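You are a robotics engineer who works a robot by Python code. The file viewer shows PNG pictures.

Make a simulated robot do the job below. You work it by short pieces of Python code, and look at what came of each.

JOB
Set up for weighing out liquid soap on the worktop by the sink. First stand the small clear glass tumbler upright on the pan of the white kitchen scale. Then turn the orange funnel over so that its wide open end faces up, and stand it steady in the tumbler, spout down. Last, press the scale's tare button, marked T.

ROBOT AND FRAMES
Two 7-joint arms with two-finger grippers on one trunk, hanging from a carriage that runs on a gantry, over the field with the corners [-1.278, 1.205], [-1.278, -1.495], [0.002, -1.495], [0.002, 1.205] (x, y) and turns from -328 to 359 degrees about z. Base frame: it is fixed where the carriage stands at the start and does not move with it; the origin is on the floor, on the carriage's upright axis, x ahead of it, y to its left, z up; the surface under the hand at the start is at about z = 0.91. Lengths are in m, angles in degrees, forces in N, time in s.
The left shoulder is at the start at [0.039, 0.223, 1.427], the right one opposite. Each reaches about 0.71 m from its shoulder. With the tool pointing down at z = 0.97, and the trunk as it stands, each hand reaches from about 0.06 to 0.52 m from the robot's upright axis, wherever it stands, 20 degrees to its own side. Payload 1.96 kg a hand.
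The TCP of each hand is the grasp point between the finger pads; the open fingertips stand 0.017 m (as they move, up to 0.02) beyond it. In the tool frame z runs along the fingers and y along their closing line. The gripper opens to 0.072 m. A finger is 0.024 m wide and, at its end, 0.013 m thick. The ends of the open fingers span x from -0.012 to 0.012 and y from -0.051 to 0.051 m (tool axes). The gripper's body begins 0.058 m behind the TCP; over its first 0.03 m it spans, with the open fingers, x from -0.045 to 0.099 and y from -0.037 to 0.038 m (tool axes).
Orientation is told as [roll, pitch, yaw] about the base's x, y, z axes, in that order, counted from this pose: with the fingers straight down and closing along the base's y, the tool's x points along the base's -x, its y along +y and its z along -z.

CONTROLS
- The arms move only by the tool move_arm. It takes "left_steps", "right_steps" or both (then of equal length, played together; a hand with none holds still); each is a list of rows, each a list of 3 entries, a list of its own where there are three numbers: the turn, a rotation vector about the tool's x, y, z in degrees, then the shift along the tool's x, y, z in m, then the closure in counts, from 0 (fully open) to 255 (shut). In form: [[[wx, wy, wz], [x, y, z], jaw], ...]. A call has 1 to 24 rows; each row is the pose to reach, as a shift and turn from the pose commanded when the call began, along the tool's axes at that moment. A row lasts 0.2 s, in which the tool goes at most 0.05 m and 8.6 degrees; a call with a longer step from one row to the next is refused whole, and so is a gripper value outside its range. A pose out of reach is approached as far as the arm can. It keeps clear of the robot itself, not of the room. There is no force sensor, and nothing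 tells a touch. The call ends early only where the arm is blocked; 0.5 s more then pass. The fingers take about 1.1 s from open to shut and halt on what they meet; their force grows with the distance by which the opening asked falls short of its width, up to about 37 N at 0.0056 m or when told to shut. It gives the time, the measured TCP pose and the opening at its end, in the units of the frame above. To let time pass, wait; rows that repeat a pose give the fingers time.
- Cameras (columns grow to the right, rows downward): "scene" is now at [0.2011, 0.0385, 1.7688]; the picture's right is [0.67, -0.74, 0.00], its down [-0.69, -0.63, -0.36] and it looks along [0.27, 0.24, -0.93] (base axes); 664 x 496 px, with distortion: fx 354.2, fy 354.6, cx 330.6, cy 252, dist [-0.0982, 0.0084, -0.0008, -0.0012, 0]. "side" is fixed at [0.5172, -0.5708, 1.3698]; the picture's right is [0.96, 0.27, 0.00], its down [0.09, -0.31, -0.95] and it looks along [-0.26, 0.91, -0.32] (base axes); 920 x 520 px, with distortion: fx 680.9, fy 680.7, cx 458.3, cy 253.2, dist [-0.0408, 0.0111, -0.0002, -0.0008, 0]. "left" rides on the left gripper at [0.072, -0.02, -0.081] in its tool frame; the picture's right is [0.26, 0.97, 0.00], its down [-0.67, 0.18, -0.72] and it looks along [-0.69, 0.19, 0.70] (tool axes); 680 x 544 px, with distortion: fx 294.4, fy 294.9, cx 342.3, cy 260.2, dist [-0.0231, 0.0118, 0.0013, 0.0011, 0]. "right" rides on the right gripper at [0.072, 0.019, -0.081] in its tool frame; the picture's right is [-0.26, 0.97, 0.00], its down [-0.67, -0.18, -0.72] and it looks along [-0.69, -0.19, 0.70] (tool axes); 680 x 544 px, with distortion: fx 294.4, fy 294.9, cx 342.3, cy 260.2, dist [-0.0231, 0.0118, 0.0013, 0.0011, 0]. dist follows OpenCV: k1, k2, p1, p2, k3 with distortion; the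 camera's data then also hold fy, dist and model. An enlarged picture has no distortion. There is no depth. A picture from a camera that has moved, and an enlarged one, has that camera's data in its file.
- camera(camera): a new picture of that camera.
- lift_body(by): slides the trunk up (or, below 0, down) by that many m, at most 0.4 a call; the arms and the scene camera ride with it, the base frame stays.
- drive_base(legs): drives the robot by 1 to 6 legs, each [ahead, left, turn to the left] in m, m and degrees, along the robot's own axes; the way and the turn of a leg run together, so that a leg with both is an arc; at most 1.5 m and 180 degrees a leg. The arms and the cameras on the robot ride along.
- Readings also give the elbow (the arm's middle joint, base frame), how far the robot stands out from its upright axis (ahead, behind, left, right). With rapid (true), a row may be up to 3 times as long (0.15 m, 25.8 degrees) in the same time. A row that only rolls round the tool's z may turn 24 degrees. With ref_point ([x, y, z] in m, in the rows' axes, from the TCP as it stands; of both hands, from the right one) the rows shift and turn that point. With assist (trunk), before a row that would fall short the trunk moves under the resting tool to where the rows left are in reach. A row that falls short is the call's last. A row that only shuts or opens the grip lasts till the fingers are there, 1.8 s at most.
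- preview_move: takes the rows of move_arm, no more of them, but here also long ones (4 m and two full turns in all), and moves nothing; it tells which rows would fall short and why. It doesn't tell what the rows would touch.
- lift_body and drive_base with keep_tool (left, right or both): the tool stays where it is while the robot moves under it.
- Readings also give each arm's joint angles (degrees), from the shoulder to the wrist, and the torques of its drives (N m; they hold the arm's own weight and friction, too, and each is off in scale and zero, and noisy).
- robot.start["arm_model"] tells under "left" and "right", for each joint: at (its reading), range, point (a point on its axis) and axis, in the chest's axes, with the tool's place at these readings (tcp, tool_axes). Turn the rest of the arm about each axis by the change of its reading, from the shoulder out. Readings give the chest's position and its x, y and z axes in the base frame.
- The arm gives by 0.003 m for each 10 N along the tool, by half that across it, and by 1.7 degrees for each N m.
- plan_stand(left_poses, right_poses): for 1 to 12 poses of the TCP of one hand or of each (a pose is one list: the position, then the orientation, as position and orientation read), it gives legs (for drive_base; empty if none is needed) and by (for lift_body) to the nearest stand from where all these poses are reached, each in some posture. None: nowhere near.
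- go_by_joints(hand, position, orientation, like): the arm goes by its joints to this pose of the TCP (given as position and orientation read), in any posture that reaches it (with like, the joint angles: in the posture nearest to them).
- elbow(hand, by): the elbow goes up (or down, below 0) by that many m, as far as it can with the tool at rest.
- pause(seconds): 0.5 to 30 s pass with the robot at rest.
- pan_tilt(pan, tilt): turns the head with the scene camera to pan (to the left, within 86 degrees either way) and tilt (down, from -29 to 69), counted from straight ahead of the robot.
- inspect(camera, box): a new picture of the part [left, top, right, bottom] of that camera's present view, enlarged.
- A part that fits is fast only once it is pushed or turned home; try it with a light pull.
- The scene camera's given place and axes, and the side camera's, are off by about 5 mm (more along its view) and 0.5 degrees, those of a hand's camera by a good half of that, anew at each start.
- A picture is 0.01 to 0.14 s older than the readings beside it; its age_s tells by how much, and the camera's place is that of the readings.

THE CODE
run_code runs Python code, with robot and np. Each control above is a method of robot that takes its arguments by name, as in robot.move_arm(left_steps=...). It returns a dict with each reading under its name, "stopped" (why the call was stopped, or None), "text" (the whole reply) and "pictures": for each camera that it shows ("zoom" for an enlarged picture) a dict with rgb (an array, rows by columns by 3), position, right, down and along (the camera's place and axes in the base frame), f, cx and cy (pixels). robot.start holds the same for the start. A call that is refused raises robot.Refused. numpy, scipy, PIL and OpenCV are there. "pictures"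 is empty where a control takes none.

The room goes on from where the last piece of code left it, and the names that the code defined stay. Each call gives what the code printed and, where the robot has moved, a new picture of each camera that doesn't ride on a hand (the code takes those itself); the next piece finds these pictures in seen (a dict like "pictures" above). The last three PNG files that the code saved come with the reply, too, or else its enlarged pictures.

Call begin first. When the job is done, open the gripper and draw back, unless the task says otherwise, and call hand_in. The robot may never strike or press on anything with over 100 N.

Request:
begin()

```text
The code runs in /workdir/runs/start0.
clock: 0.0
left_position: [0.3679, 0.2781, 1.2107]
left_orientation: [0.0, -0.1, 0.0]
left_opening: 0.0722
left_joint angles: [141.7, 4.4, -9.2, 114.1, -2.6, -27.5, -8.8]
left_joint torques: [9.5, -0.2, -0.96, -2.91, 0.04, 0.14, -0.07]
left_elbow: [0.222, 0.2485, 1.6146]
right_position: [0.3117, -0.0159, 1.2645]
right_orientation: [0.0, 0.0, 0.0]
right_opening: 0.072
right_joint angles: [129.3, 2.8, 64.8, 109.4, 55.3, -29.8, 17.0]
right_joint torques: [10.98, 3.7, 4.28, -2.8, 0.1, -0.01, 0.11]
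right_elbow: [0.2496, -0.2105, 1.5846]
trunk travel left (down, up): [-0.75, 0.09]
robot x, y, heading: [-0.0016, -0.0041, -0.1]
stands out: [0.415, 0.094, 0.331, 0.285]
chest position: [-0.0006, -0.0007, 1.4277]
chest axes: [[1.0, 0.0, 0.0], [0.0, 1.0, 0.0], [0.0, 0.0, 1.0]]
head pan, tilt: [42.4, 68.8]
at 0 s; pictures: scene, side
```

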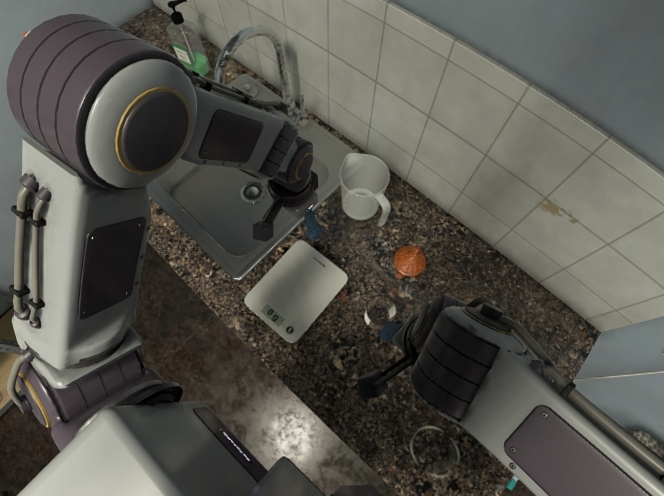

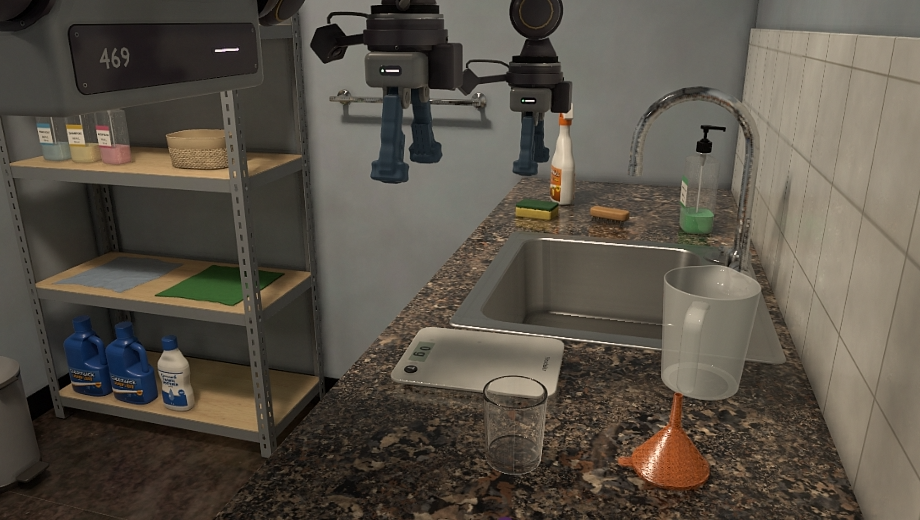

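```python
import numpy as np, cv2, json
from PIL import Image
print({k:(v if k not in('pictures',) else list(v.keys())) for k,v in robot.start.items() if k!='text'})
for c in ['left','right']:
    r=robot.camera(camera=c)
    p=r['pictures'][c]
    print({k:v for k,v in p.items() if k!='rgb'})
    Image.fromarray(p['rgb']).save(c+'.png')
r=robot.inspect(camera='side',box=[380,260,780,520])
Image.fromarray(r['pictures']['zoom']['rgb']).save('z.png')
print({k:v for k,v in r['pictures']['zoom'].items() if k!='rgb'}, r['pictures']['zoom']['rgb'].shape)
```

```text
{'stopped': None, 'clock': 0.0, 'left_position': [0.3679, 0.2781, 1.2107], 'left_orientation': [0.0, -0.1, 0.0], 'left_opening': 0.0722, 'left_joint angles': [141.7, 4.4, -9.2, 114.1, -2.6, -27.5, -8.8], 'left_joint torques': [9.5, -0.2, -0.96, -2.91, 0.04, 0.14, -0.07], 'left_elbow': [0.222, 0.2485, 1.6146], 'right_position': [0.3117, -0.0159, 1.2645], 'right_orientation': [0.0, 0.0, 0.0], 'right_opening': 0.072, 'right_joint angles': [129.3, 2.8, 64.8, 109.4, 55.3, -29.8, 17.0], 'right_joint torques': [10.98, 3.7, 4.28, -2.8, 0.1, -0.01, 0.11], 'right_elbow': [0.2496, -0.2105, 1.5846], 'trunk travel left (down, up)': [-0.75, 0.09], 'robot x, y, heading': [-0.0016, -0.0041, -0.1], 'stands out': [0.415, 0.094, 0.331, 0.285], 'chest position': [-0.0006, -0.0007, 1.4277], 'chest axes': [[1.0, 0.0, 0.0], [0.0, 1.0, 0.0], [0.0, 0.0, 1.0]], 'head pan, tilt': [42.4, 68.8], 'pictures': ['scene', 'right', 'left', 'side'], 'arm_model': {'left': {'at': [141.75, 4.41, -9.25, 114.08, -2.57, -27.48, -8.79], 'range': [[-66.0, 170.0], [-23.0, 147.0], [-147.0, 147.0], [2.0, 144.0], [-84.0, 84.0], [-115.0, 115.0], [-172.0, 172.0]], 'point': [[0.04, 0.1579, 0.0], [0.04, 0.2227, 0.0], [0.0883, 0.2287, 0.0612], [0.2222, 0.2472, 0.1868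], [0.338, 0.2744, 0.0188], [0.3697, 0.2793, -0.0427], [0.3697, 0.2793, -0.0977]], 'axis': [[0.0, -1.0, 0.0], [-0.7853, 0.0, 0.6191], [-0.6173, -0.0769, -0.783], [-0.1732, 0.9841, 0.0398], [0.8767, 0.1356, 0.4615], [0.1529, -0.9882, 0.0], [0.0, 0.0, 1.0]], 'slides': [False, False, False, False, False, False, False], 'tcp': [0.3697, 0.2793, -0.2157], 'tool_axes': [[-1.0, 0.0, 0.0], [0.0, 1.0, 0.0], [0.0, 0.0, -1.0]]}, 'right': {'at': [129.35, 2.78, 64.84, 109.42, 55.29, -29.79, 17.04], 'range': [[-66.0, 170.0], [-23.0, 147.0], [-147.0, 147.0], [2.0, 144.0], [-84.0, 84.0], [-115.0, 115.0], [-172.0, 172.0]], 'point': [[0.04, -0.1579, 0.0], [0.04, -0.2227, 0.0], [0.1004, -0.2265, 0.0495], [0.2497, -0.2102, 0.1567], [0.2787, -0.0259, 0.0697], [0.3117, -0.0158, 0.0094], [0.3118, -0.0158, -0.0456]], 'axis': [[0.0, -1.0, 0.0], [0.6341, 0.0, -0.7733], [0.7724, -0.0485, 0.6333], [-0.558, 0.4246, 0.713], [-0.8293, -0.2548, -0.4973], [0.2935, -0.956, 0.0003], [0.0005, -0.0002, -1.0]], 'slides': [False, False, False, False, False, False, False], 'tcp': [0.3118, -0.0158, -0.1636], 'tool_axes': [[-1.0, -0.0004, -0.0005], [-0.0004, 1.0, -0.0002], [0.0005, -0.0002, -1.0]]}}}
{'position': array([0.2962, 0.2598, 1.2907]), 'right': array([-2.622e-01,  9.650e-01, -8.000e-04]), 'down': array([0.6747, 0.1839, 0.7148]), 'along': array([ 0.6899,  0.1869, -0.6994]), 'f': 294.4, 'cx': 342.3, 'cy': 260.2, 'fy': 294.9, 'dist': array([-0.0231,  0.0118,  0.0013,  0.0011,  0.    ]), 'model': 'radial', 'age_s': 0.097}
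{'position': array([0.2378, 0.0038, 1.3457]), 'right': array([0.2624, 0.965 , 0.001 ]), 'down': array([ 0.6748, -0.1843,  0.7147]), 'along': array([ 0.6897, -0.1868, -0.6995]), 'f': 294.4, 'cx': 342.3, 'cy': 260.2, 'fy': 294.9, 'dist': array([-0.0231,  0.0118,  0.0013,  0.0011,  0.    ]), 'model': 'radial', 'age_s': 0.105}
{'position': array([ 0.5172, -0.5708,  1.3698]), 'right': array([0.962, 0.273, 0.   ]), 'down': array([ 0.0877, -0.3092, -0.9469]), 'along': array([-0.2585,  0.911 , -0.3214]), 'f': 1333.6, 'cx': 216.9, 'cy': -13.4, 'age_s': 0.113} (518, 920, 3)
at 0 s; pictures: left.png, right.png, z.png
```

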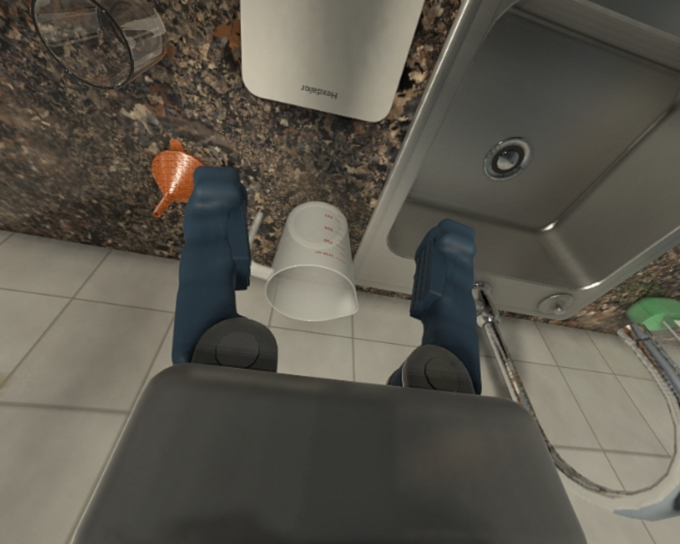

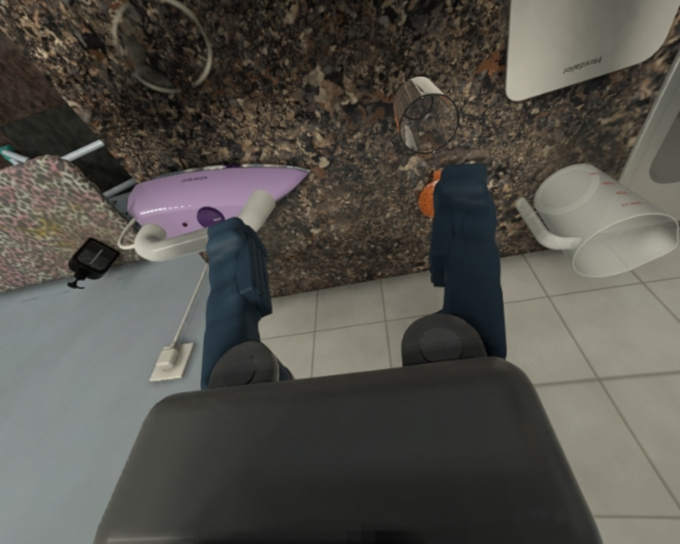

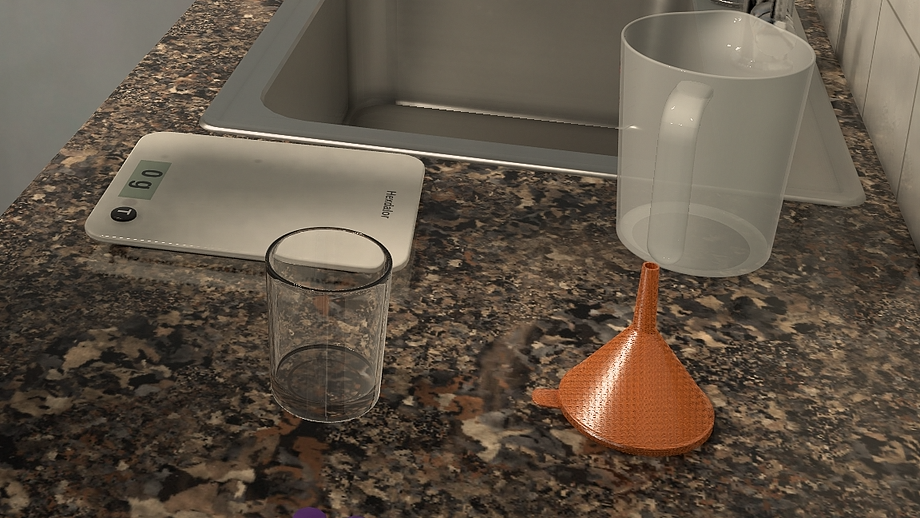

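```python
from scipy.spatial.transform import Rotation as Rot
def ray(p,u,v):
    K=np.array([[p['f'],0,p['cx']],[0,p.get('fy',p['f']),p['cy']],[0,0,1.]])
    d=np.array(p['dist'],float) if 'dist' in p else np.zeros(5)
    x,y=cv2.undistortPoints(np.array([[[u,v]]],float),K,d)[0,0]
    w=np.array(p['right'])*x+np.array(p['down'])*y+np.array(p['along'])
    return np.array(p['position'],float),w/np.linalg.norm(w)
def onz(p,u,v,z):
    o,d=ray(p,u,v); return o+d*(z-o[2])/d[2]
def proj(p,P):
    P=np.atleast_2d(np.array(P,float))-np.array(p['position'])
    c=np.stack([P@np.array(p['right']),P@np.array(p['down']),P@np.array(p['along'])],1)
    K=np.array([[p['f'],0,p['cx']],[0,p.get('fy',p['f']),p['cy']],[0,0,1.]])
    d=np.array(p['dist'],float) if 'dist' in p else np.zeros(5)
    return cv2.projectPoints(c,np.zeros(3),np.zeros(3),K,d)[0][:,0]
def tri(*obs):
    A=np.zeros((3,3));b=np.zeros(3);R=[]
    for p,u,v in obs:
        o,d=ray(p,u,v);M=np.eye(3)-np.outer(d,d);A+=M;b+=M@o;R.append((o,M))
    X=np.linalg.solve(A,b)
    return X,[round(float(np.linalg.norm(M@(X-o))),4) for o,M in R]
def zoom(cam,box,name=None):
    p=robot.inspect(camera=cam,box=box)['pictures']['zoom']
    if name: Image.fromarray(p['rgb']).save(name+'.png')
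    return p
def shot(cam,name=None):
    p=robot.camera(camera=cam)['pictures'][cam]
    if name: Image.fromarray(p['rgb']).save(name+'.png')
    return p
np.set_printoptions(precision=4,suppress=True)
zs1=zoom('scene',[340,220,460,340],'a')
zs2=zoom('scene',[235,225,365,355],'b')
zd1=zoom('side',[460,360,740,510],'c')
for z in (zs1,zs2,zd1): print(z['rgb'].shape,z['f'],z['cx'],z['cy'])
```

```text
(498, 664, 3) 1443.5 43.2 131.8
(498, 664, 3) 1339.7 449.5 102.5
(518, 920, 3) 2207.0 -5.6 -336.5
at 0 s; pictures: a.png, b.png, c.png
```

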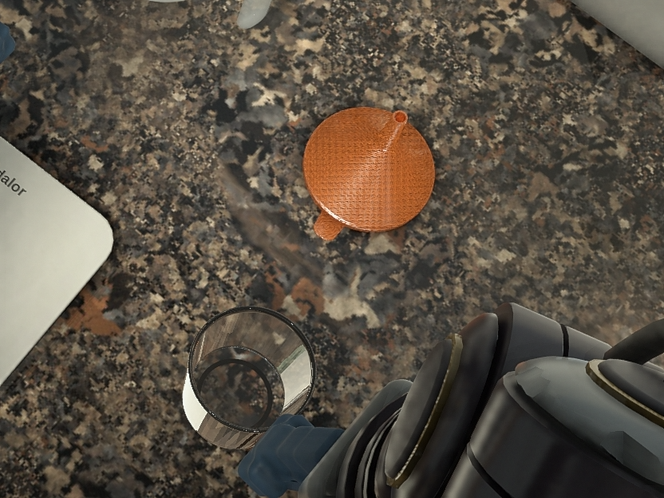

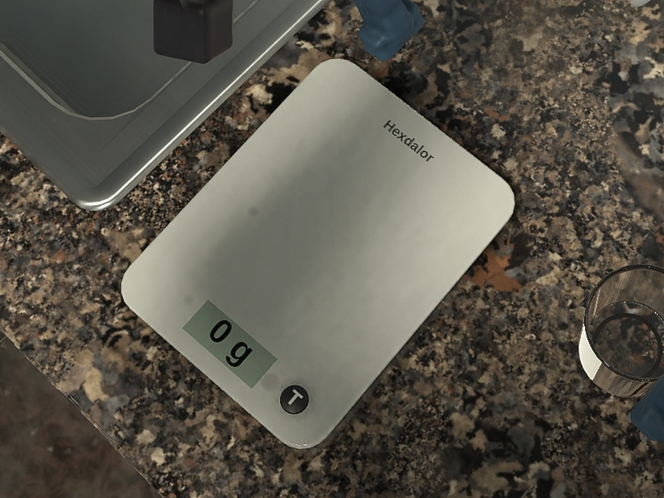

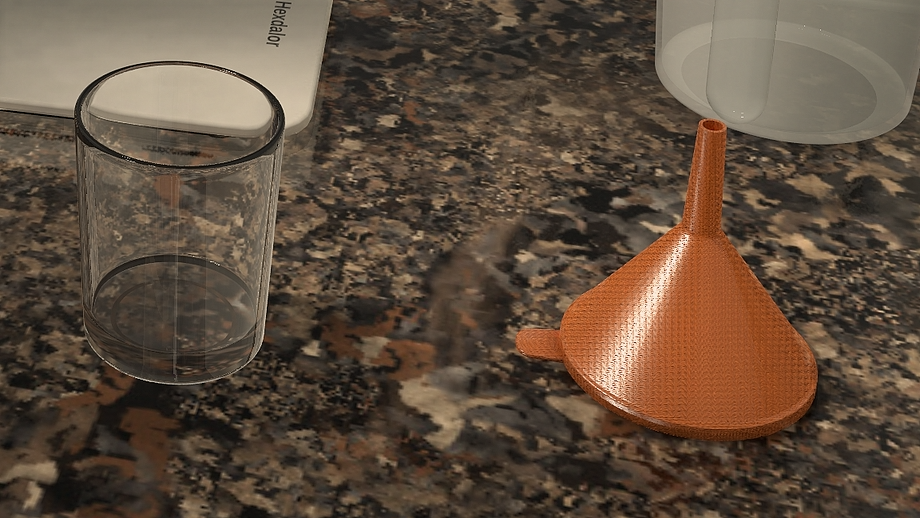

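```python
zd2=zoom('side',[385,300,585,413],'a')
print('spout tip',tri((zs1,400.5,117),(zd1,712,125)))
print('tab end',tri((zs1,322,238),(zd1,518,341)))
print('glass rim c',tri((zs1,251.5,369),(zd1,180,114)))
print('funnel rim c', tri((zs1,369,168),(zd1,688,353)))
from scipy.optimize import least_squares
def circ_fit(obs,x0,fixz=None):
    # obs: list of (p,[(u,v)..]); horizontal circle cx,cy,z,r
    def res(x):
        z=x[2] if fixz is None else fixz
        out=[]
        for p,pts in obs:
            for u,v in pts:
                P=onz(p,u,v,z); out.append(np.hypot(P[0]-x[0],P[1]-x[1])-x[3])
        if fixz is not None: out.append(x[2]-fixz)
        return np.array(out)
    s=least_squares(res,x0); return s.x,np.abs(s.fun).max()
print('glass rim',circ_fit([(zs1,[(188,370),(251,306),(315,370),(206,325),(297,324)]),(zd1,[(75,112),(175,61),(286,119),(183,169),(110,153),(250,80)])],[0.4,0,1.0,0.03]))
print('funnel rim',circ_fit([(zs1,[(303,167),(370,107),(435,170),(375,231)]),(zd1,[(561,340),(818,380),(720,439),(640,426),(790,425)])],[0.5,0,0.91,0.035]))
print('glass base',circ_fit([(zs1,[(183,400),(235,449),(197,432)]),(zd1,[(84,335),(175,384),(262,340),(120,372),(230,375)])],[0.4,0,0.91,0.03]))
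```

```text
spout tip (array([0.5681, 0.0951, 0.9994]), [0.001, 0.001])
tab end (array([0.5133, 0.0886, 0.9108]), [0.0015, 0.0015])
glass rim c (array([0.3993, 0.0659, 0.993 ]), [0.0012, 0.0012])
funnel rim c (array([0.5687, 0.0952, 0.9124]), [0.0013, 0.0013])
glass rim (array([0.3995, 0.066 , 0.9937, 0.0344]), np.float64(0.001360522855092472))
funnel rim (array([  -4.167 , -457.9676,    0.8974,  458.0857]), np.float64(0.03372639096630792))
glass base (array([  46.6562, -126.3017,    0.8905,  134.576 ]), np.float64(0.02072445725855232))
at 0 s; pictures: a.png
```

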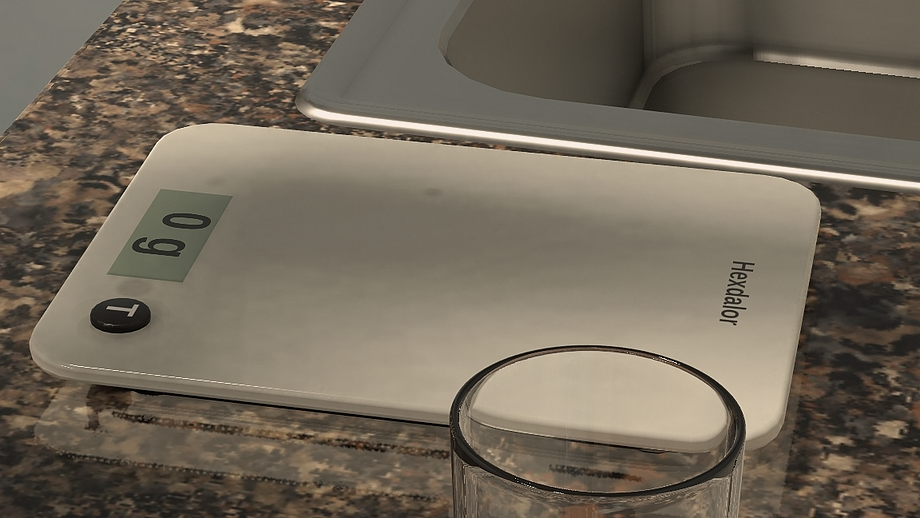

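```python
print('T',tri((zs2,294.5,398),(zd2,121,311)))
print('disp',tri((zs2,208,300),(zd2,232,196)),tri((zs2,182,328),(zd2,160,189)),tri((zs2,253,388),(zd2,107,274)),tri((zs2,278,359),(zd2,183,282)))
print('spot',tri((zs2,254,211),(zd2,432,192)))
print('H',tri((zs2,388,125),(zd2,743,265)))
print('funnel rim',circ_fit([(zs1,[(303,167),(370,107),(435,170),(375,231)]),(zd1,[(561,340),(818,380),(720,439),(640,426),(790,425)])],[0.568,0.095,0.91,0.04]))
print('glass base',circ_fit([(zs1,[(183,400),(235,449),(197,432)]),(zd1,[(84,335),(175,384),(262,340),(120,372),(230,375)])],[0.4,0.066,0.91,0.03]))
for uv in [(340,58),(121,290),(305,449),(516,205),(410,104),(228,166),(200,378),(415,325)]:
    print(uv,onz(zs2,*uv,0.928))
S=robot.start['pictures']
print('jug rim',tri((S['scene'],365,174),(S['side'],711,283)))
print('jug base',tri((S['scene'],360,204),(S['side'],700,382)))
print('wall',onz(S['scene'],480,239,0.91),onz(S['scene'],590,325,0.91),onz(S['side'],850,490,0.91))
print('front',onz(S['scene'],250,352,0.91),onz(S['scene'],370,490,0.91),onz(S['side'],300,422,0.91))
```

```text
T (array([0.2326, 0.1972, 0.9292]), [0.0003, 0.0003])
disp (array([0.2396, 0.282 , 0.9274]), [0.0006, 0.0006]) (array([0.2159, 0.2811, 0.9271]), [0.0004, 0.0004]) (array([0.2197, 0.2209, 0.9276]), [0.0003, 0.0003]) (array([0.2431, 0.2224, 0.9275]), [0.0006, 0.0006])
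spot (array([0.3006, 0.3023, 0.9274]), [0.0003, 0.0003])
H (array([0.4037, 0.2789, 0.9275]), [0.0009, 0.0009])
funnel rim (array([0.5691, 0.0953, 0.9102, 0.0415]), np.float64(0.0011656431631609857))
glass base (array([0.3999, 0.0656, 0.9106, 0.0312]), np.float64(0.0005882857705523381))
(340, 58) [0.4161 0.3361 0.928 ]
(121, 290) [0.2061 0.3272 0.928 ]
(305, 449) [0.2148 0.1708 0.928 ]
(516, 205) [0.4187 0.1784 0.928 ]
(410, 104) [0.4237 0.2779 0.928 ]
(228, 166) [0.3104 0.3367 0.928 ]
(200, 378) [0.2014 0.2495 0.928 ]
(415, 325) [0.3162 0.1733 0.928 ]
jug rim (array([0.6086, 0.2998, 1.0536]), [0.0002, 0.0002])
jug base (array([0.6095, 0.3004, 0.9084]), [0.0018, 0.0018])
wall [ 0.7464 -0.0081  0.91  ] [ 0.7475 -0.3622  0.91  ] [0.7527 0.1022 0.91  ]
front [0.131  0.2332 0.91  ] [ 0.1003 -0.1687  0.91  ] [0.1367 0.0648 0.91  ]
at 0 s; pictures: none, as the robot has not moved
```

```python
R0=np.diag([-1.,1,-1])
def o2R(o): return Rot.from_euler('xyz',o,degrees=True).as_matrix()@R0
def R2o(R): return Rot.from_matrix(R@R0.T).as_euler('xyz',degrees=True)
last=dict(robot.start)
JAW={'left':0,'right':0}
def upd(r):
    global last
    if 'left_position' in r: last=r
    return r
def pose(h): return np.array(last[h+'_position'],float),o2R(last[h+'_orientation'])
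def rows_to(h,wps,v=0.03,w=6.0,start=None):
    p0,Rc=pose(h) if start is None else start
    rows=[];pa,Ra=p0,Rc
    for wp in wps:
        pb=np.array(wp[0],float);Rb=wp[1] if wp[1] is not None else Ra
        rv=Rot.from_matrix(Ra.T@Rb).as_rotvec()
        n=max(1,int(np.ceil(max(np.linalg.norm(pb-pa)/v,np.degrees(np.linalg.norm(rv))/w))))
        for i in range(1,n+1):
            s=i/n
            rows.append((pa+(pb-pa)*s,Ra@Rot.from_rotvec(rv*s).as_matrix()))
        pa,Ra=pb,Rb
    return rows
def enc(rows,p0,Rc,jaw):
    return [[np.degrees(Rot.from_matrix(Rc.T@R).as_rotvec()).tolist(),(Rc.T@(p-p0)).tolist(),int(jaw)] for p,R in rows]
def show(h=None):
    for k in ([h] if h else ['left','right']):
        print(k,last[k+'_position'],last[k+'_orientation'],'open',last[k+'_opening'],'q',last[k+'_joint angles'],'elb',last[k+'_elbow'])
def go(h,p,R=None,v=0.03,w=6.0,via=(),quiet=False):
    p0,Rc=pose(h)
    rows=rows_to(h,list(via)+[(p,R)],v,w)
    while rows:
        ch,rows=rows[:24],rows[24:]
        r=upd(robot.move_arm(**{h+'_steps':enc(ch,p0,Rc,JAW[h])}))
        if r['stopped']:
            print('STOPPED',r['stopped']); show(h); return False
        p0,Rc=ch[-1]
    if not quiet: show(h)
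    return True
def rel(h,d,v=0.03,quiet=False):
    p,R=pose(h); return go(h,p+np.array(d,float),R,v,quiet=quiet)
def grip(h,j,n=1):
    JAW[h]=j
    r=upd(robot.move_arm(**{h+'_steps':[[[0,0,0],[0,0,0],int(j)]]*n}))
    print(h,'opening',r[h+'_opening'],r['stopped'])
def prev(h,wps):
    p0,Rc=pose(h)
    rows=[(np.array(p,float),R) for p,R in wps]
    r=robot.preview_move(**{h+'_steps':enc(rows,p0,Rc,JAW[h])})
    print(r['text']); return r
go('right',[0.28,-0.27,1.28],o2R([0,0,0]))
print(last['text'])
```

```text
right [0.279, -0.2696, 1.2773] [0.2, 0.0, 0.2] open 0.072 q [151.7, 54.3, 39.8, 135.9, 70.2, -25.2, -19.2] elb [0.1359, -0.4254, 1.5648]
clock: 2.5
left_position: [0.3679, 0.2781, 1.2107]
left_orientation: [0.0, -0.1, 0.0]
left_opening: 0.0722
left_joint angles: [141.7, 4.4, -9.2, 114.1, -2.6, -27.5, -8.8]
left_joint torques: [9.32, -0.62, -0.74, -2.94, 0.07, 0.05, -0.05]
left_elbow: [0.222, 0.2485, 1.6146]
right_position: [0.279, -0.2696, 1.2773]
right_orientation: [0.2, 0.0, 0.2]
right_opening: 0.072
right_joint angles: [151.7, 54.3, 39.8, 135.9, 70.2, -25.2, -19.2]
right_joint torques: [7.96, -3.8, 4.7, -2.44, 0.18, 0.05, 0.11]
right_elbow: [0.1359, -0.4254, 1.5648]
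right joints allow a turn about the tool's z of: [190.0, -150.0]
trunk travel left (down, up): [-0.75, 0.09]
robot x, y, heading: [-0.0016, -0.0041, -0.1]
stands out: [0.415, 0.094, 0.331, 0.494]
chest position: [-0.0006, -0.0007, 1.4278]
chest axes: [[1.0, 0.0, 0.0], [0.0, 1.0, 0.0], [0.0, 0.0, 1.0]]
head pan, tilt: [42.4, 68.8]
at 2 s; pictures: scene, side
```

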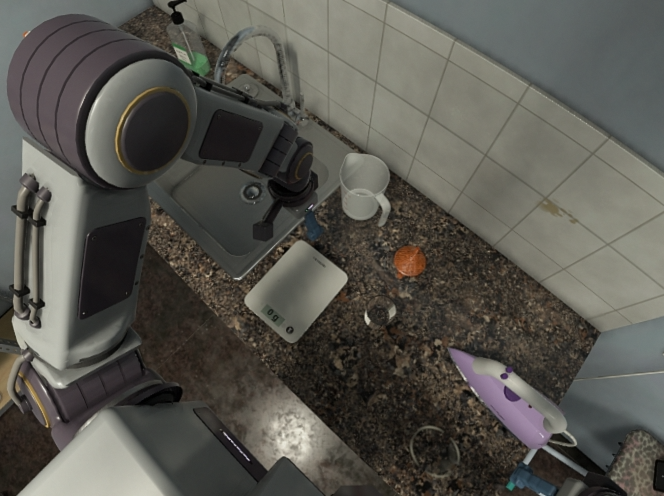

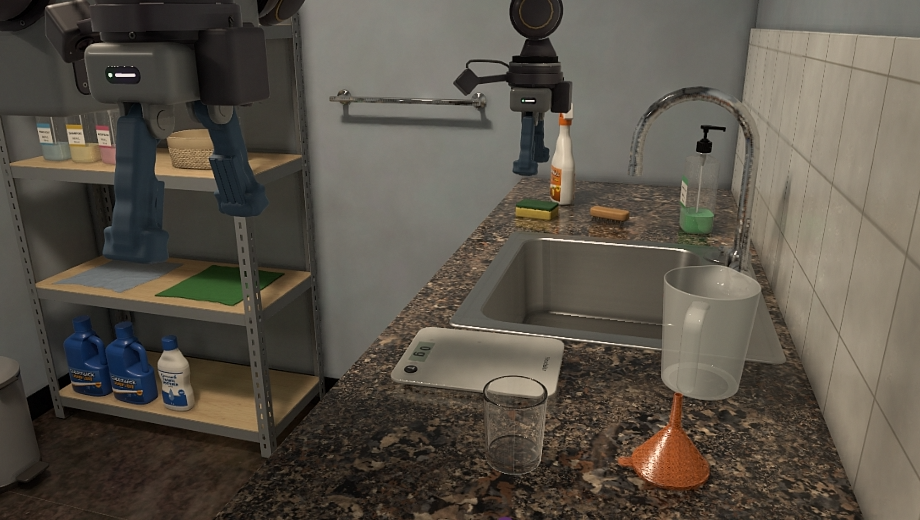

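```python
z=zoom('scene',[380,400,500,490],'a')
go('right',[0.36,-0.22,1.25],o2R([0,0,80]),w=8)
z=zoom('side',[130,30,530,330],'b')
zprof=z
p=shot('right','c')
```

```text
right [0.361, -0.2206, 1.252] [0.0, -0.1, 80.0] open 0.072 q [136.5, 33.4, 40.0, 115.5, 56.0, -25.5, -97.2] elb [0.212, -0.3497, 1.5792]
at 5 s; pictures: scene, side, a.png, b.png, c.png
```

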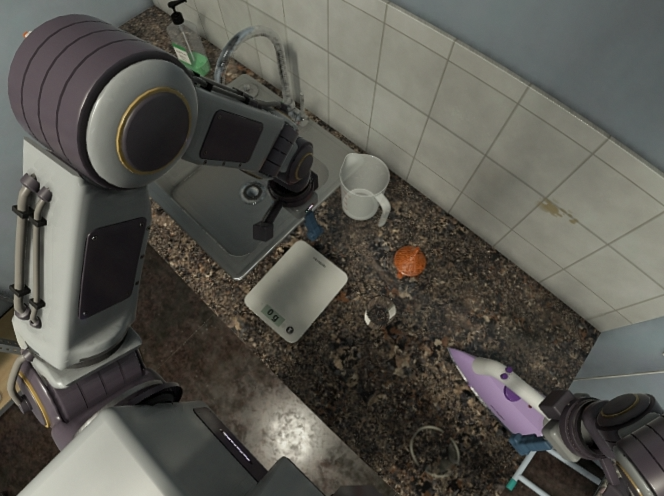

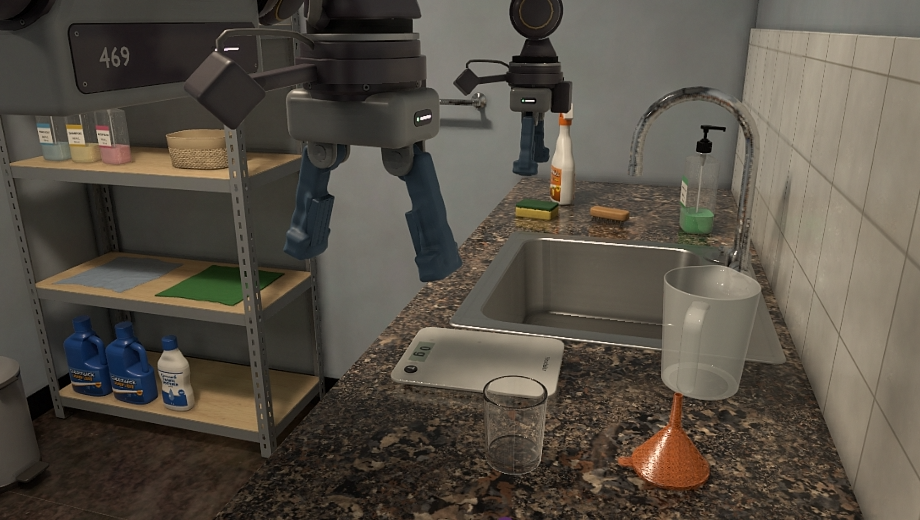

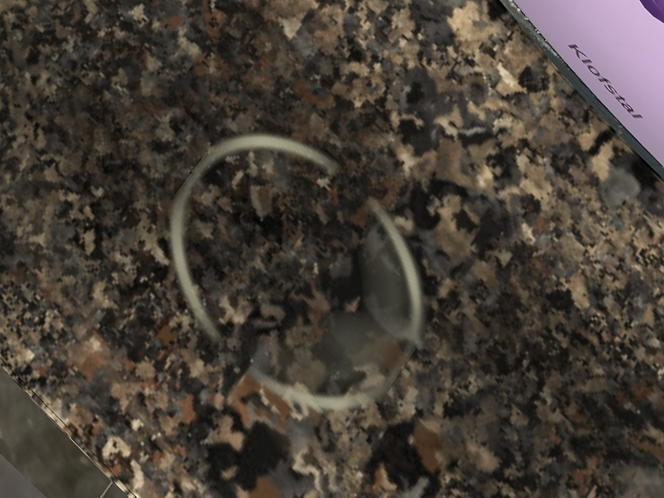

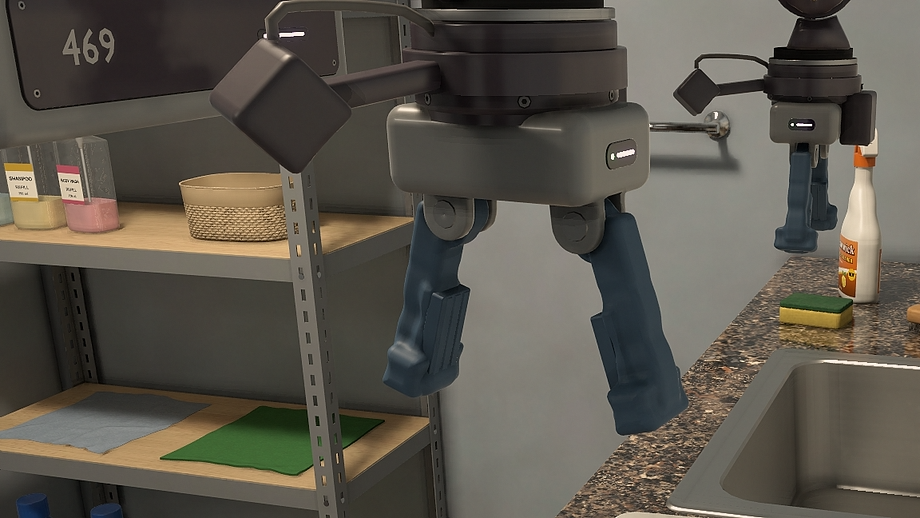

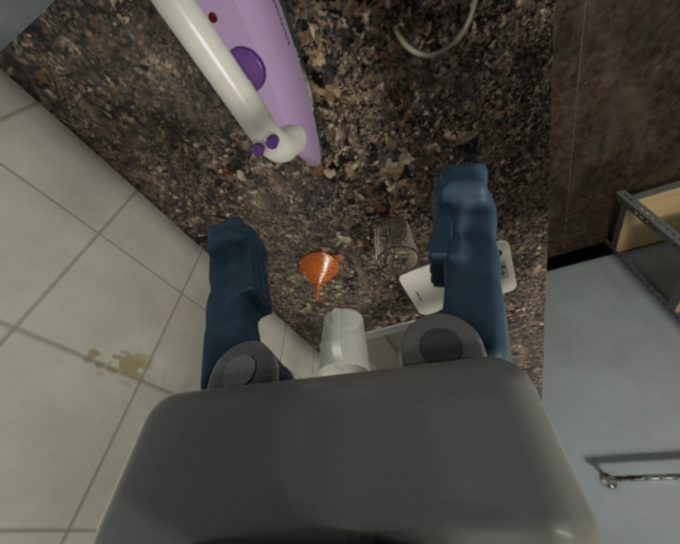

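```python
go('right',[0.38,-0.22,1.29],o2R([0,0,111.4]),w=8)
def toolgrid(p,h,name,ys=np.arange(-0.05,0.051,0.01),zs=np.arange(-0.06,0.021,0.01),x=0.0):
    img=p['rgb'].copy();P,R=pose(h)
    for y in ys:
        for z in zs:
            u,v=proj(p,P+R@np.array([x,y,z]))[0]
            cv2.circle(img,(int(round(u)),int(round(v))),2,(255,0,0) if abs(y)<1e-6 or abs(z)<1e-6 else (255,255,0),-1)
    Image.fromarray(img).save(name+'.png')
P,R=pose('right');u,v=proj(seen['side'],P+R@np.array([0,0,-0.025]))[0]
box=[int(u-180),max(0,int(v-105)),int(u+180),int(v+105)];print(box)
z1=zoom('side',box);toolgrid(z1,'right','a')
grip('right',150)
z2=zoom('side',box);toolgrid(z2,'right','b')
grip('right',255)
z3=zoom('side',box);toolgrid(z3,'right','c')
```

```text
right [0.3788, -0.2208, 1.2893] [0.2, 0.1, 111.2] open 0.072 q [141.8, 28.9, 37.9, 109.1, 55.7, -34.6, -131.2] elb [0.2022, -0.3323, 1.6015]
[209, 24, 569, 234]
right opening 0.0298 None
right opening 0.0 None
at 8 s; pictures: scene, side, a.png, b.png, c.png
```

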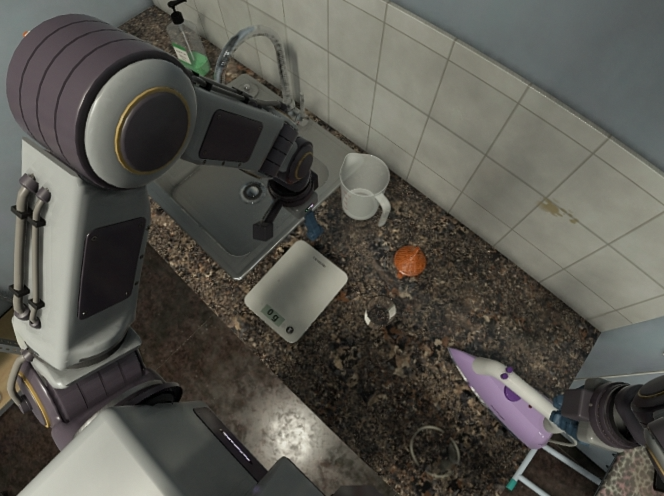

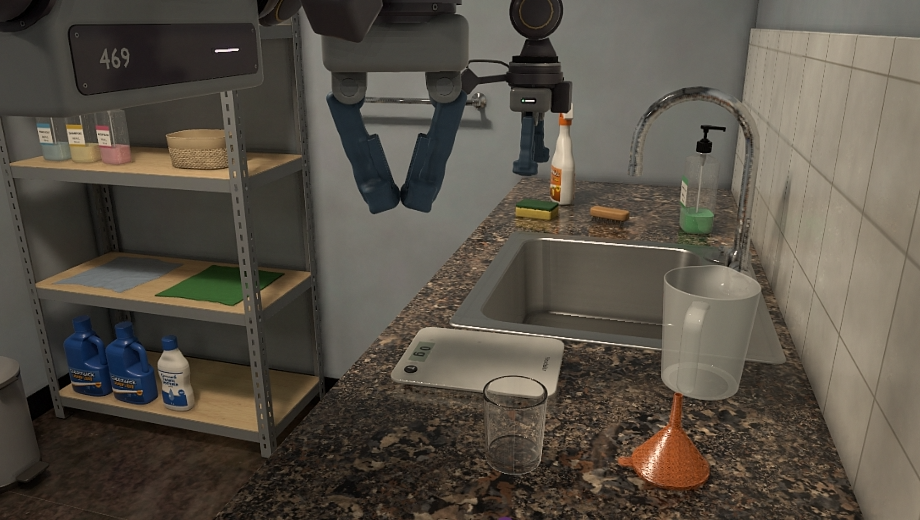

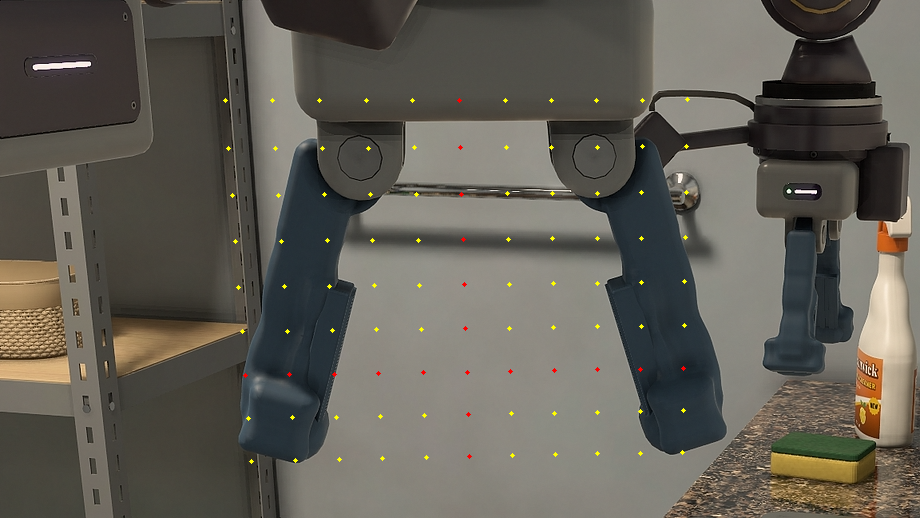

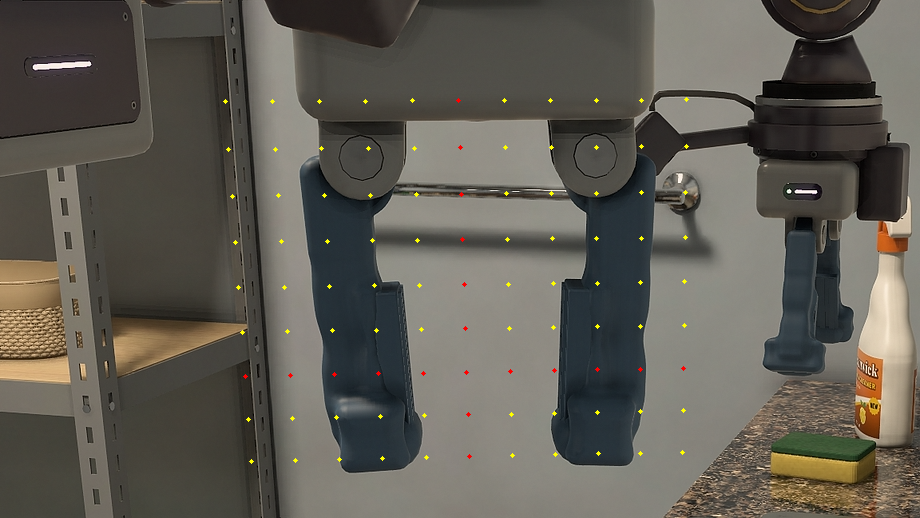

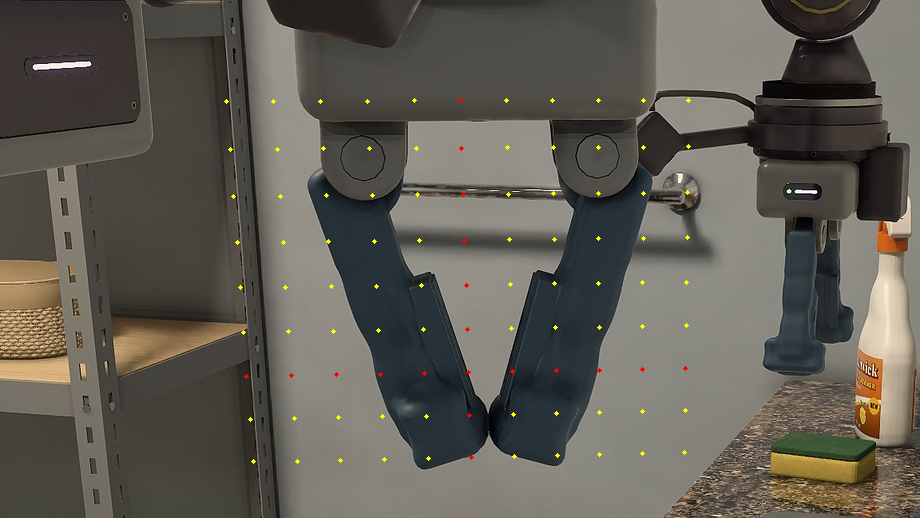

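```python
rc_closed=shot('right','a')
grip('right',0)
rc_open=shot('right','b')
S=robot.start['pictures']
print('iron tip',tri((seen['scene'],448,349),(p,317,163),(S['right'],309,171)))
print('iron btn',tri((seen['scene'],506,372),(p,272,143)))
print('iron dial',tri((seen['scene'],511,393),(p,249,66),(S['right'],210,215)))
print('tap end',tri((S['scene'],220,82),(S['side'],635,175)))
def Rt(phi,a,roll=0):
    f,a=np.radians(phi),np.radians(a)
    z=np.array([np.cos(a)*np.cos(f),np.cos(a)*np.sin(f),-np.sin(a)])
    x=np.array([np.sin(a)*np.cos(f),np.sin(a)*np.sin(f),np.cos(a)])
    return np.stack([x,np.cross(z,x),z],1)@Rot.from_euler('z',roll,degrees=True).as_matrix()
def P6(p,R): return list(map(float,p))+list(map(float,R2o(R)))
G=np.array([0.3997,0.0658,0.955]); T=np.array([0.335,0.256,0.9725])
for phi in (50,70,90):
    R=Rt(phi,20);z=R[:,2]
    print(phi,R2o(R))
    r=robot.plan_stand(right_poses=[P6(G-0.011*z,R),P6(G-0.08*z,R),P6(T-0.011*z,R),P6(T-0.011*z+[0,0,0.05],R),P6(T-0.08*z,R)])
    print(r['text'])
```

```text
right opening 0.0711 None
iron tip (array([ 0.4528, -0.1098,  0.9156]), [0.0015, 0.0024, 0.0015])
iron btn (array([ 0.4494, -0.2036,  1.0486]), [0.0047, 0.0047])
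iron dial (array([ 0.4468, -0.2611,  0.9836]), [0.0016, 0.0007, 0.001])
tap end (array([0.5137, 0.7086, 1.1168]), [0.0234, 0.0234])
50 [   0.   70. -130.]
legs: []
by: -0.2
70 [   0.   70. -110.]
legs: []
by: -0.2
90 [  0.  70. -90.]
legs: [[0.0, 0.075, 0.0]]
by: -0.2
at 9 s; pictures: scene, side, a.png, b.png
```

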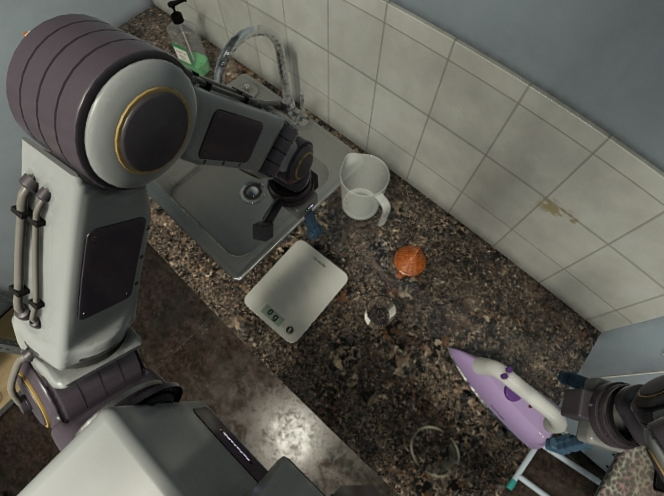

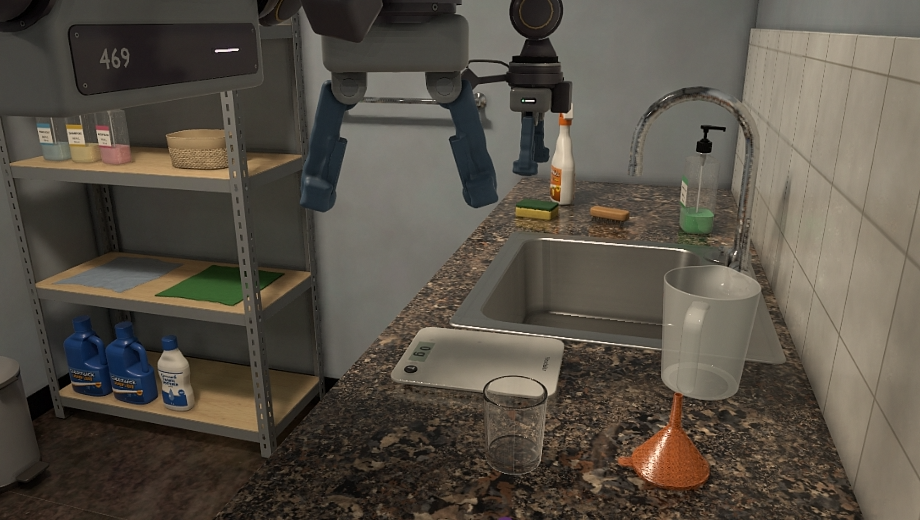

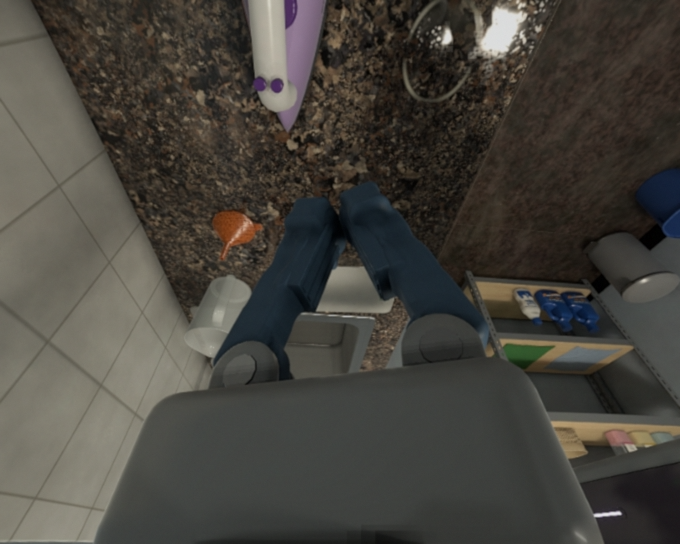

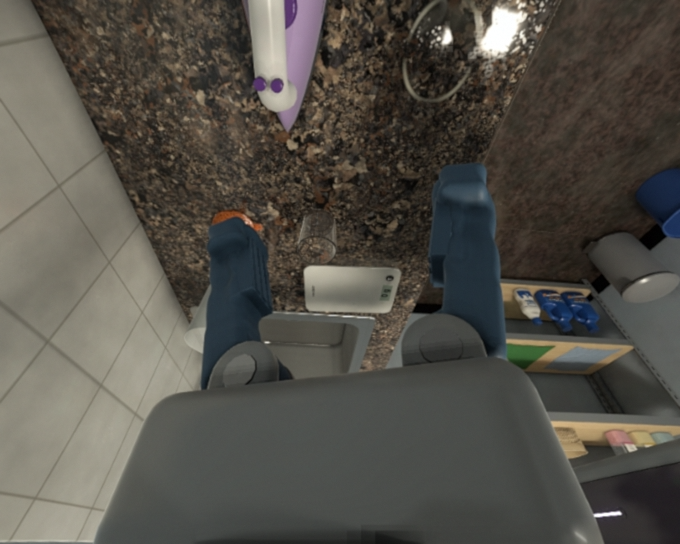

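```python
AM=robot.start['arm_model']
def fk(h,q,chest=None):
    m=AM[h];R=np.eye(3);t=np.zeros(3);pts=[]
    for i in range(7):
        a=np.array(m['axis'][i],float);a/=np.linalg.norm(a);c=np.array(m['point'][i])
        pts.append(R@c+t)
        Ri=Rot.from_rotvec(a*np.radians(q[i]-m['at'][i])).as_matrix()
        t=R@(c-Ri@c)+t;R=R@Ri
    p=R@np.array(m['tcp'])+t;Rt_=R@np.array(m['tool_axes']).T
    if chest is None: cp,cR=np.array(last['chest position']),np.array(last['chest axes']).T
    else: cp,cR=np.array(chest[:3]),Rot.from_euler('z',chest[3],degrees=True).as_matrix()
    return cp+cR@p,cR@Rt_,[cp+cR@x for x in pts]
print(fk('right',last['right_joint angles'])[0],last['right_position'],R2o(fk('right',last['right_joint angles'])[1]))
def ik(h,p,R,chest=None,q0=None,n=8,seed=0):
    rg=np.array(AM[h]['range']);mid=rg.mean(1);half=(rg[:,1]-rg[:,0])/2
    rs=np.random.RandomState(seed);out=[]
    for k in range(n):
        s=np.array(q0,float) if (k==0 and q0 is not None) else mid+half*rs.uniform(-.7,.7,7)
        s=np.clip(s,rg[:,0]+1,rg[:,1]-1)
        def res(q):
            a,B,_=fk(h,q,chest)
            return np.r_[(a-p)*100,Rot.from_matrix(B.T@R).as_rotvec()*20,0.05*((q-mid)/half)**3]
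        r=least_squares(res,s,bounds=(rg[:,0],rg[:,1]),max_nfev=60)
        if np.abs(r.fun[:6]).max()<0.1:
            mg=np.minimum(r.x-rg[:,0],rg[:,1]-r.x).min()
            if not any(np.abs(r.x-o[1]).max()<10 for o in out): out.append((mg,r.x,fk(h,r.x,chest)[2][3]))
    out.sort(key=lambda o:-o[0]);return out
def pik(lab,h,p,R,chest=None,**k):
    o=ik(h,np.array(p,float),R,chest,**k)
    print(lab,'NONE' if not o else '')
    for mg,q,e in o[:3]: print('    m%.0f'%mg,np.round(q).astype(int).tolist(),'elb',np.round(e,2))
import time;t0=time.time()
for ch in ([0,0.1,1.25,0],[0,0.1,1.28,30]):
  for phi in (60,80):
    R=Rt(phi,20);z=R[:,2]
    pik(f'{ch} {phi} G','right',G-0.011*z,R,ch,n=5)
    pik(f'{ch} {phi} T','right',T-0.011*z,R,ch,n=5)
print(time.time()-t0)
```

```text
[ 0.3791 -0.2212  1.2891] [0.3792, -0.2207, 1.2892] [  0.1313   0.2965 111.2284]
[0, 0.1, 1.25, 0] 60 G 
    m37 [76, 42, 51, 107, -26, 6, 68] elb [ 0.24 -0.28  1.18]
    m36 [44, 49, 96, 108, 1, 4, 53] elb [ 0.18 -0.3   1.12]
[0, 0.1, 1.25, 0] 60 T 
    m36 [59, 13, 71, 102, -18, 34, 61] elb [ 0.26 -0.16  1.11]
[0, 0.1, 1.25, 0] 80 G 
    m50 [79, 40, 52, 94, -17, -21, 69] elb [ 0.25 -0.27  1.19]
    m50 [60, 46, 85, 94, 9, -22, 54] elb [ 0.21 -0.29  1.15]
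[0, 0.1, 1.25, 0] 80 T 
    m40 [58, 17, 83, 96, 5, 7, 59] elb [ 0.26 -0.17  1.11]
    m38 [69, 15, 68, 96, -7, 8, 68] elb [ 0.28 -0.16  1.15]
    m19 [91, -4, 32, 93, -37, 15, 94] elb [ 0.3  -0.09  1.23]
[0, 0.1, 1.28, 30] 60 G 
    m25 [40, 76, 65, 119, -47, 5, 50] elb [ 0.31 -0.26  1.2 ]
    m23 [144, 119, -18, 121, -12, 0, 38] elb [ 0.21 -0.3   1.16]
    m3 [-25, 0, -144, 117, 66, 10, 12] elb [ 0.08 -0.13  1.03]
[0, 0.1, 1.28, 30] 60 T 
    m28 [39, 38, 75, 116, -52, 38, 34] elb [ 0.33 -0.12  1.1 ]
    m27 [26, 38, 92, 117, -43, 34, 28] elb [ 0.3  -0.15  1.08]
    m1 [95, -22, 22, 115, 62, 89, -139] elb [0.3  0.14 1.27]
[0, 0.1, 1.28, 30] 80 G 
    m34 [65, 77, 48, 110, -33, -17, 56] elb [ 0.32 -0.26  1.23]
    m20 [150, 116, -10, 112, 12, -19, 38] elb [ 0.23 -0.29  1.16]
    m0 [-16, 16, -147, 104, 80, 0, 13] elb [ 0.15 -0.17  1.04]
[0, 0.1, 1.28, 30] 80 T 
    m30 [64, 44, 56, 114, -34, 21, 57] elb [ 0.38 -0.13  1.18]
    m29 [36, 49, 93, 115, -14, 17, 46] elb [ 0.33 -0.17  1.13]
8.939416885375977
at 9 s; pictures: none, as the robot has not moved
```

```python
ch=[0,0.1,1.25,0]
for phi in (-30,-60,-90):
  for roll in (90,-90):
    R=Rt(phi,0,roll)
    side=np.array([np.cos(np.radians(phi+90)),np.sin(np.radians(phi+90)),0])
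    pik(f'L place {phi} {roll} toolx {np.round(R[:,0],1)}','left',np.array([0.335,0.256,1.03])+0.055*side,R,ch,n=4)
for phi in (40,60,80):
    pik(f'R flip {phi}','right',[0.40,0.10,1.10],Rt(phi,-10,180),ch,n=4)
```

```text
L place -30 90 toolx [-0.5 -0.9  0. ] 
    m19 [39, 74, 75, 125, -55, 0, -43] elb [0.1  0.57 1.17]
    m17 [153, 123, -18, 127, -17, -4, -52] elb [-0.    0.54  1.1 ]
L place -30 -90 toolx [0.5 0.9 0. ] 
    m18 [16, 74, 103, 126, -47, -1, 135] elb [0.07 0.57 1.16]
    m17 [152, 124, -17, 127, -16, -5, 128] elb [-0.01  0.53  1.1 ]
    m1 [-18, -5, -146, 124, 63, 2, 108] elb [-0.02  0.32  0.99]
L place -60 90 toolx [-0.9 -0.5  0. ] 
    m37 [68, 71, 60, 107, -37, -29, -23] elb [0.14 0.56 1.2 ]
L place -60 -90 toolx [0.9 0.5 0. ] 
    m20 [47, 73, 87, 108, -26, -30, 152] elb [0.11 0.56 1.18]
L place -90 90 toolx [-1. -0.  0.] 
    m51 [72, 55, 62, 84, -33, -60, -12] elb [0.2  0.52 1.19]
L place -90 -90 toolx [1. 0. 0.] 
    m35 [49, 58, 106, 86, 18, -62, 137] elb [0.17 0.53 1.15]
R flip 40 
    m26 [53, 36, 76, 118, -54, 19, -142] elb [ 0.22 -0.25  1.11]
R flip 60 
    m32 [72, 41, 62, 112, -45, 1, -118] elb [ 0.24 -0.27  1.17]
R flip 80 
    m44 [77, 39, 60, 99, -40, -24, -103] elb [ 0.25 -0.27  1.19]
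at 9 s; pictures: none, as the robot has not moved
```

```python
def gbj(h,p,R,like=None):
    kw=dict(hand=h,position=list(map(float,p)),orientation=list(map(float,R2o(R))))
    if like is not None: kw['like']=list(map(float,like))
    try:
        r=upd(robot.go_by_joints(**kw)); print('stopped',r['stopped']); show(h); return r['stopped'] is None
    except robot.Refused as e:
        print('REFUSED',e); return False
pL=[0.36,0.34,1.36];RL=Rt(-60,0,90)
pik('L','left',pL,RL,n=4)
pR=[0.36,-0.12,1.28];RR=Rt(70,20)
pik('R','right',pR,RR,n=4)
gbj('left',pL,RL,[80,70,50,110,-40,-30,-25])
gbj('right',pR,RR,[85,45,45,105,-30,-10,70])
```

```text
L 
    m37 [98, 104, 70, 107, -3, -57, -10] elb [0.   0.48 1.41]
R 
    m16 [99, 74, 62, 128, 7, -14, 74] elb [ 0.13 -0.47  1.43]
    m16 [117, 70, 40, 128, -2, -14, 76] elb [ 0.14 -0.46  1.46]
stopped None
left [0.3604, 0.3403, 1.3605] [-90.2, 0.0, 30.0] open 0.0722 q [92.4, 103.0, 72.3, 106.8, -7.4, -56.5, -8.7] elb [0.0053, 0.4828, 1.4198]
stopped None
right [0.3594, -0.1196, 1.2791] [0.0, 70.0, -110.2] open 0.0711 q [112.2, 71.1, 44.1, 127.7, -0.9, -13.4, 75.0] elb [0.1434, -0.4607, 1.4539]
at 16 s; pictures: scene, side
```

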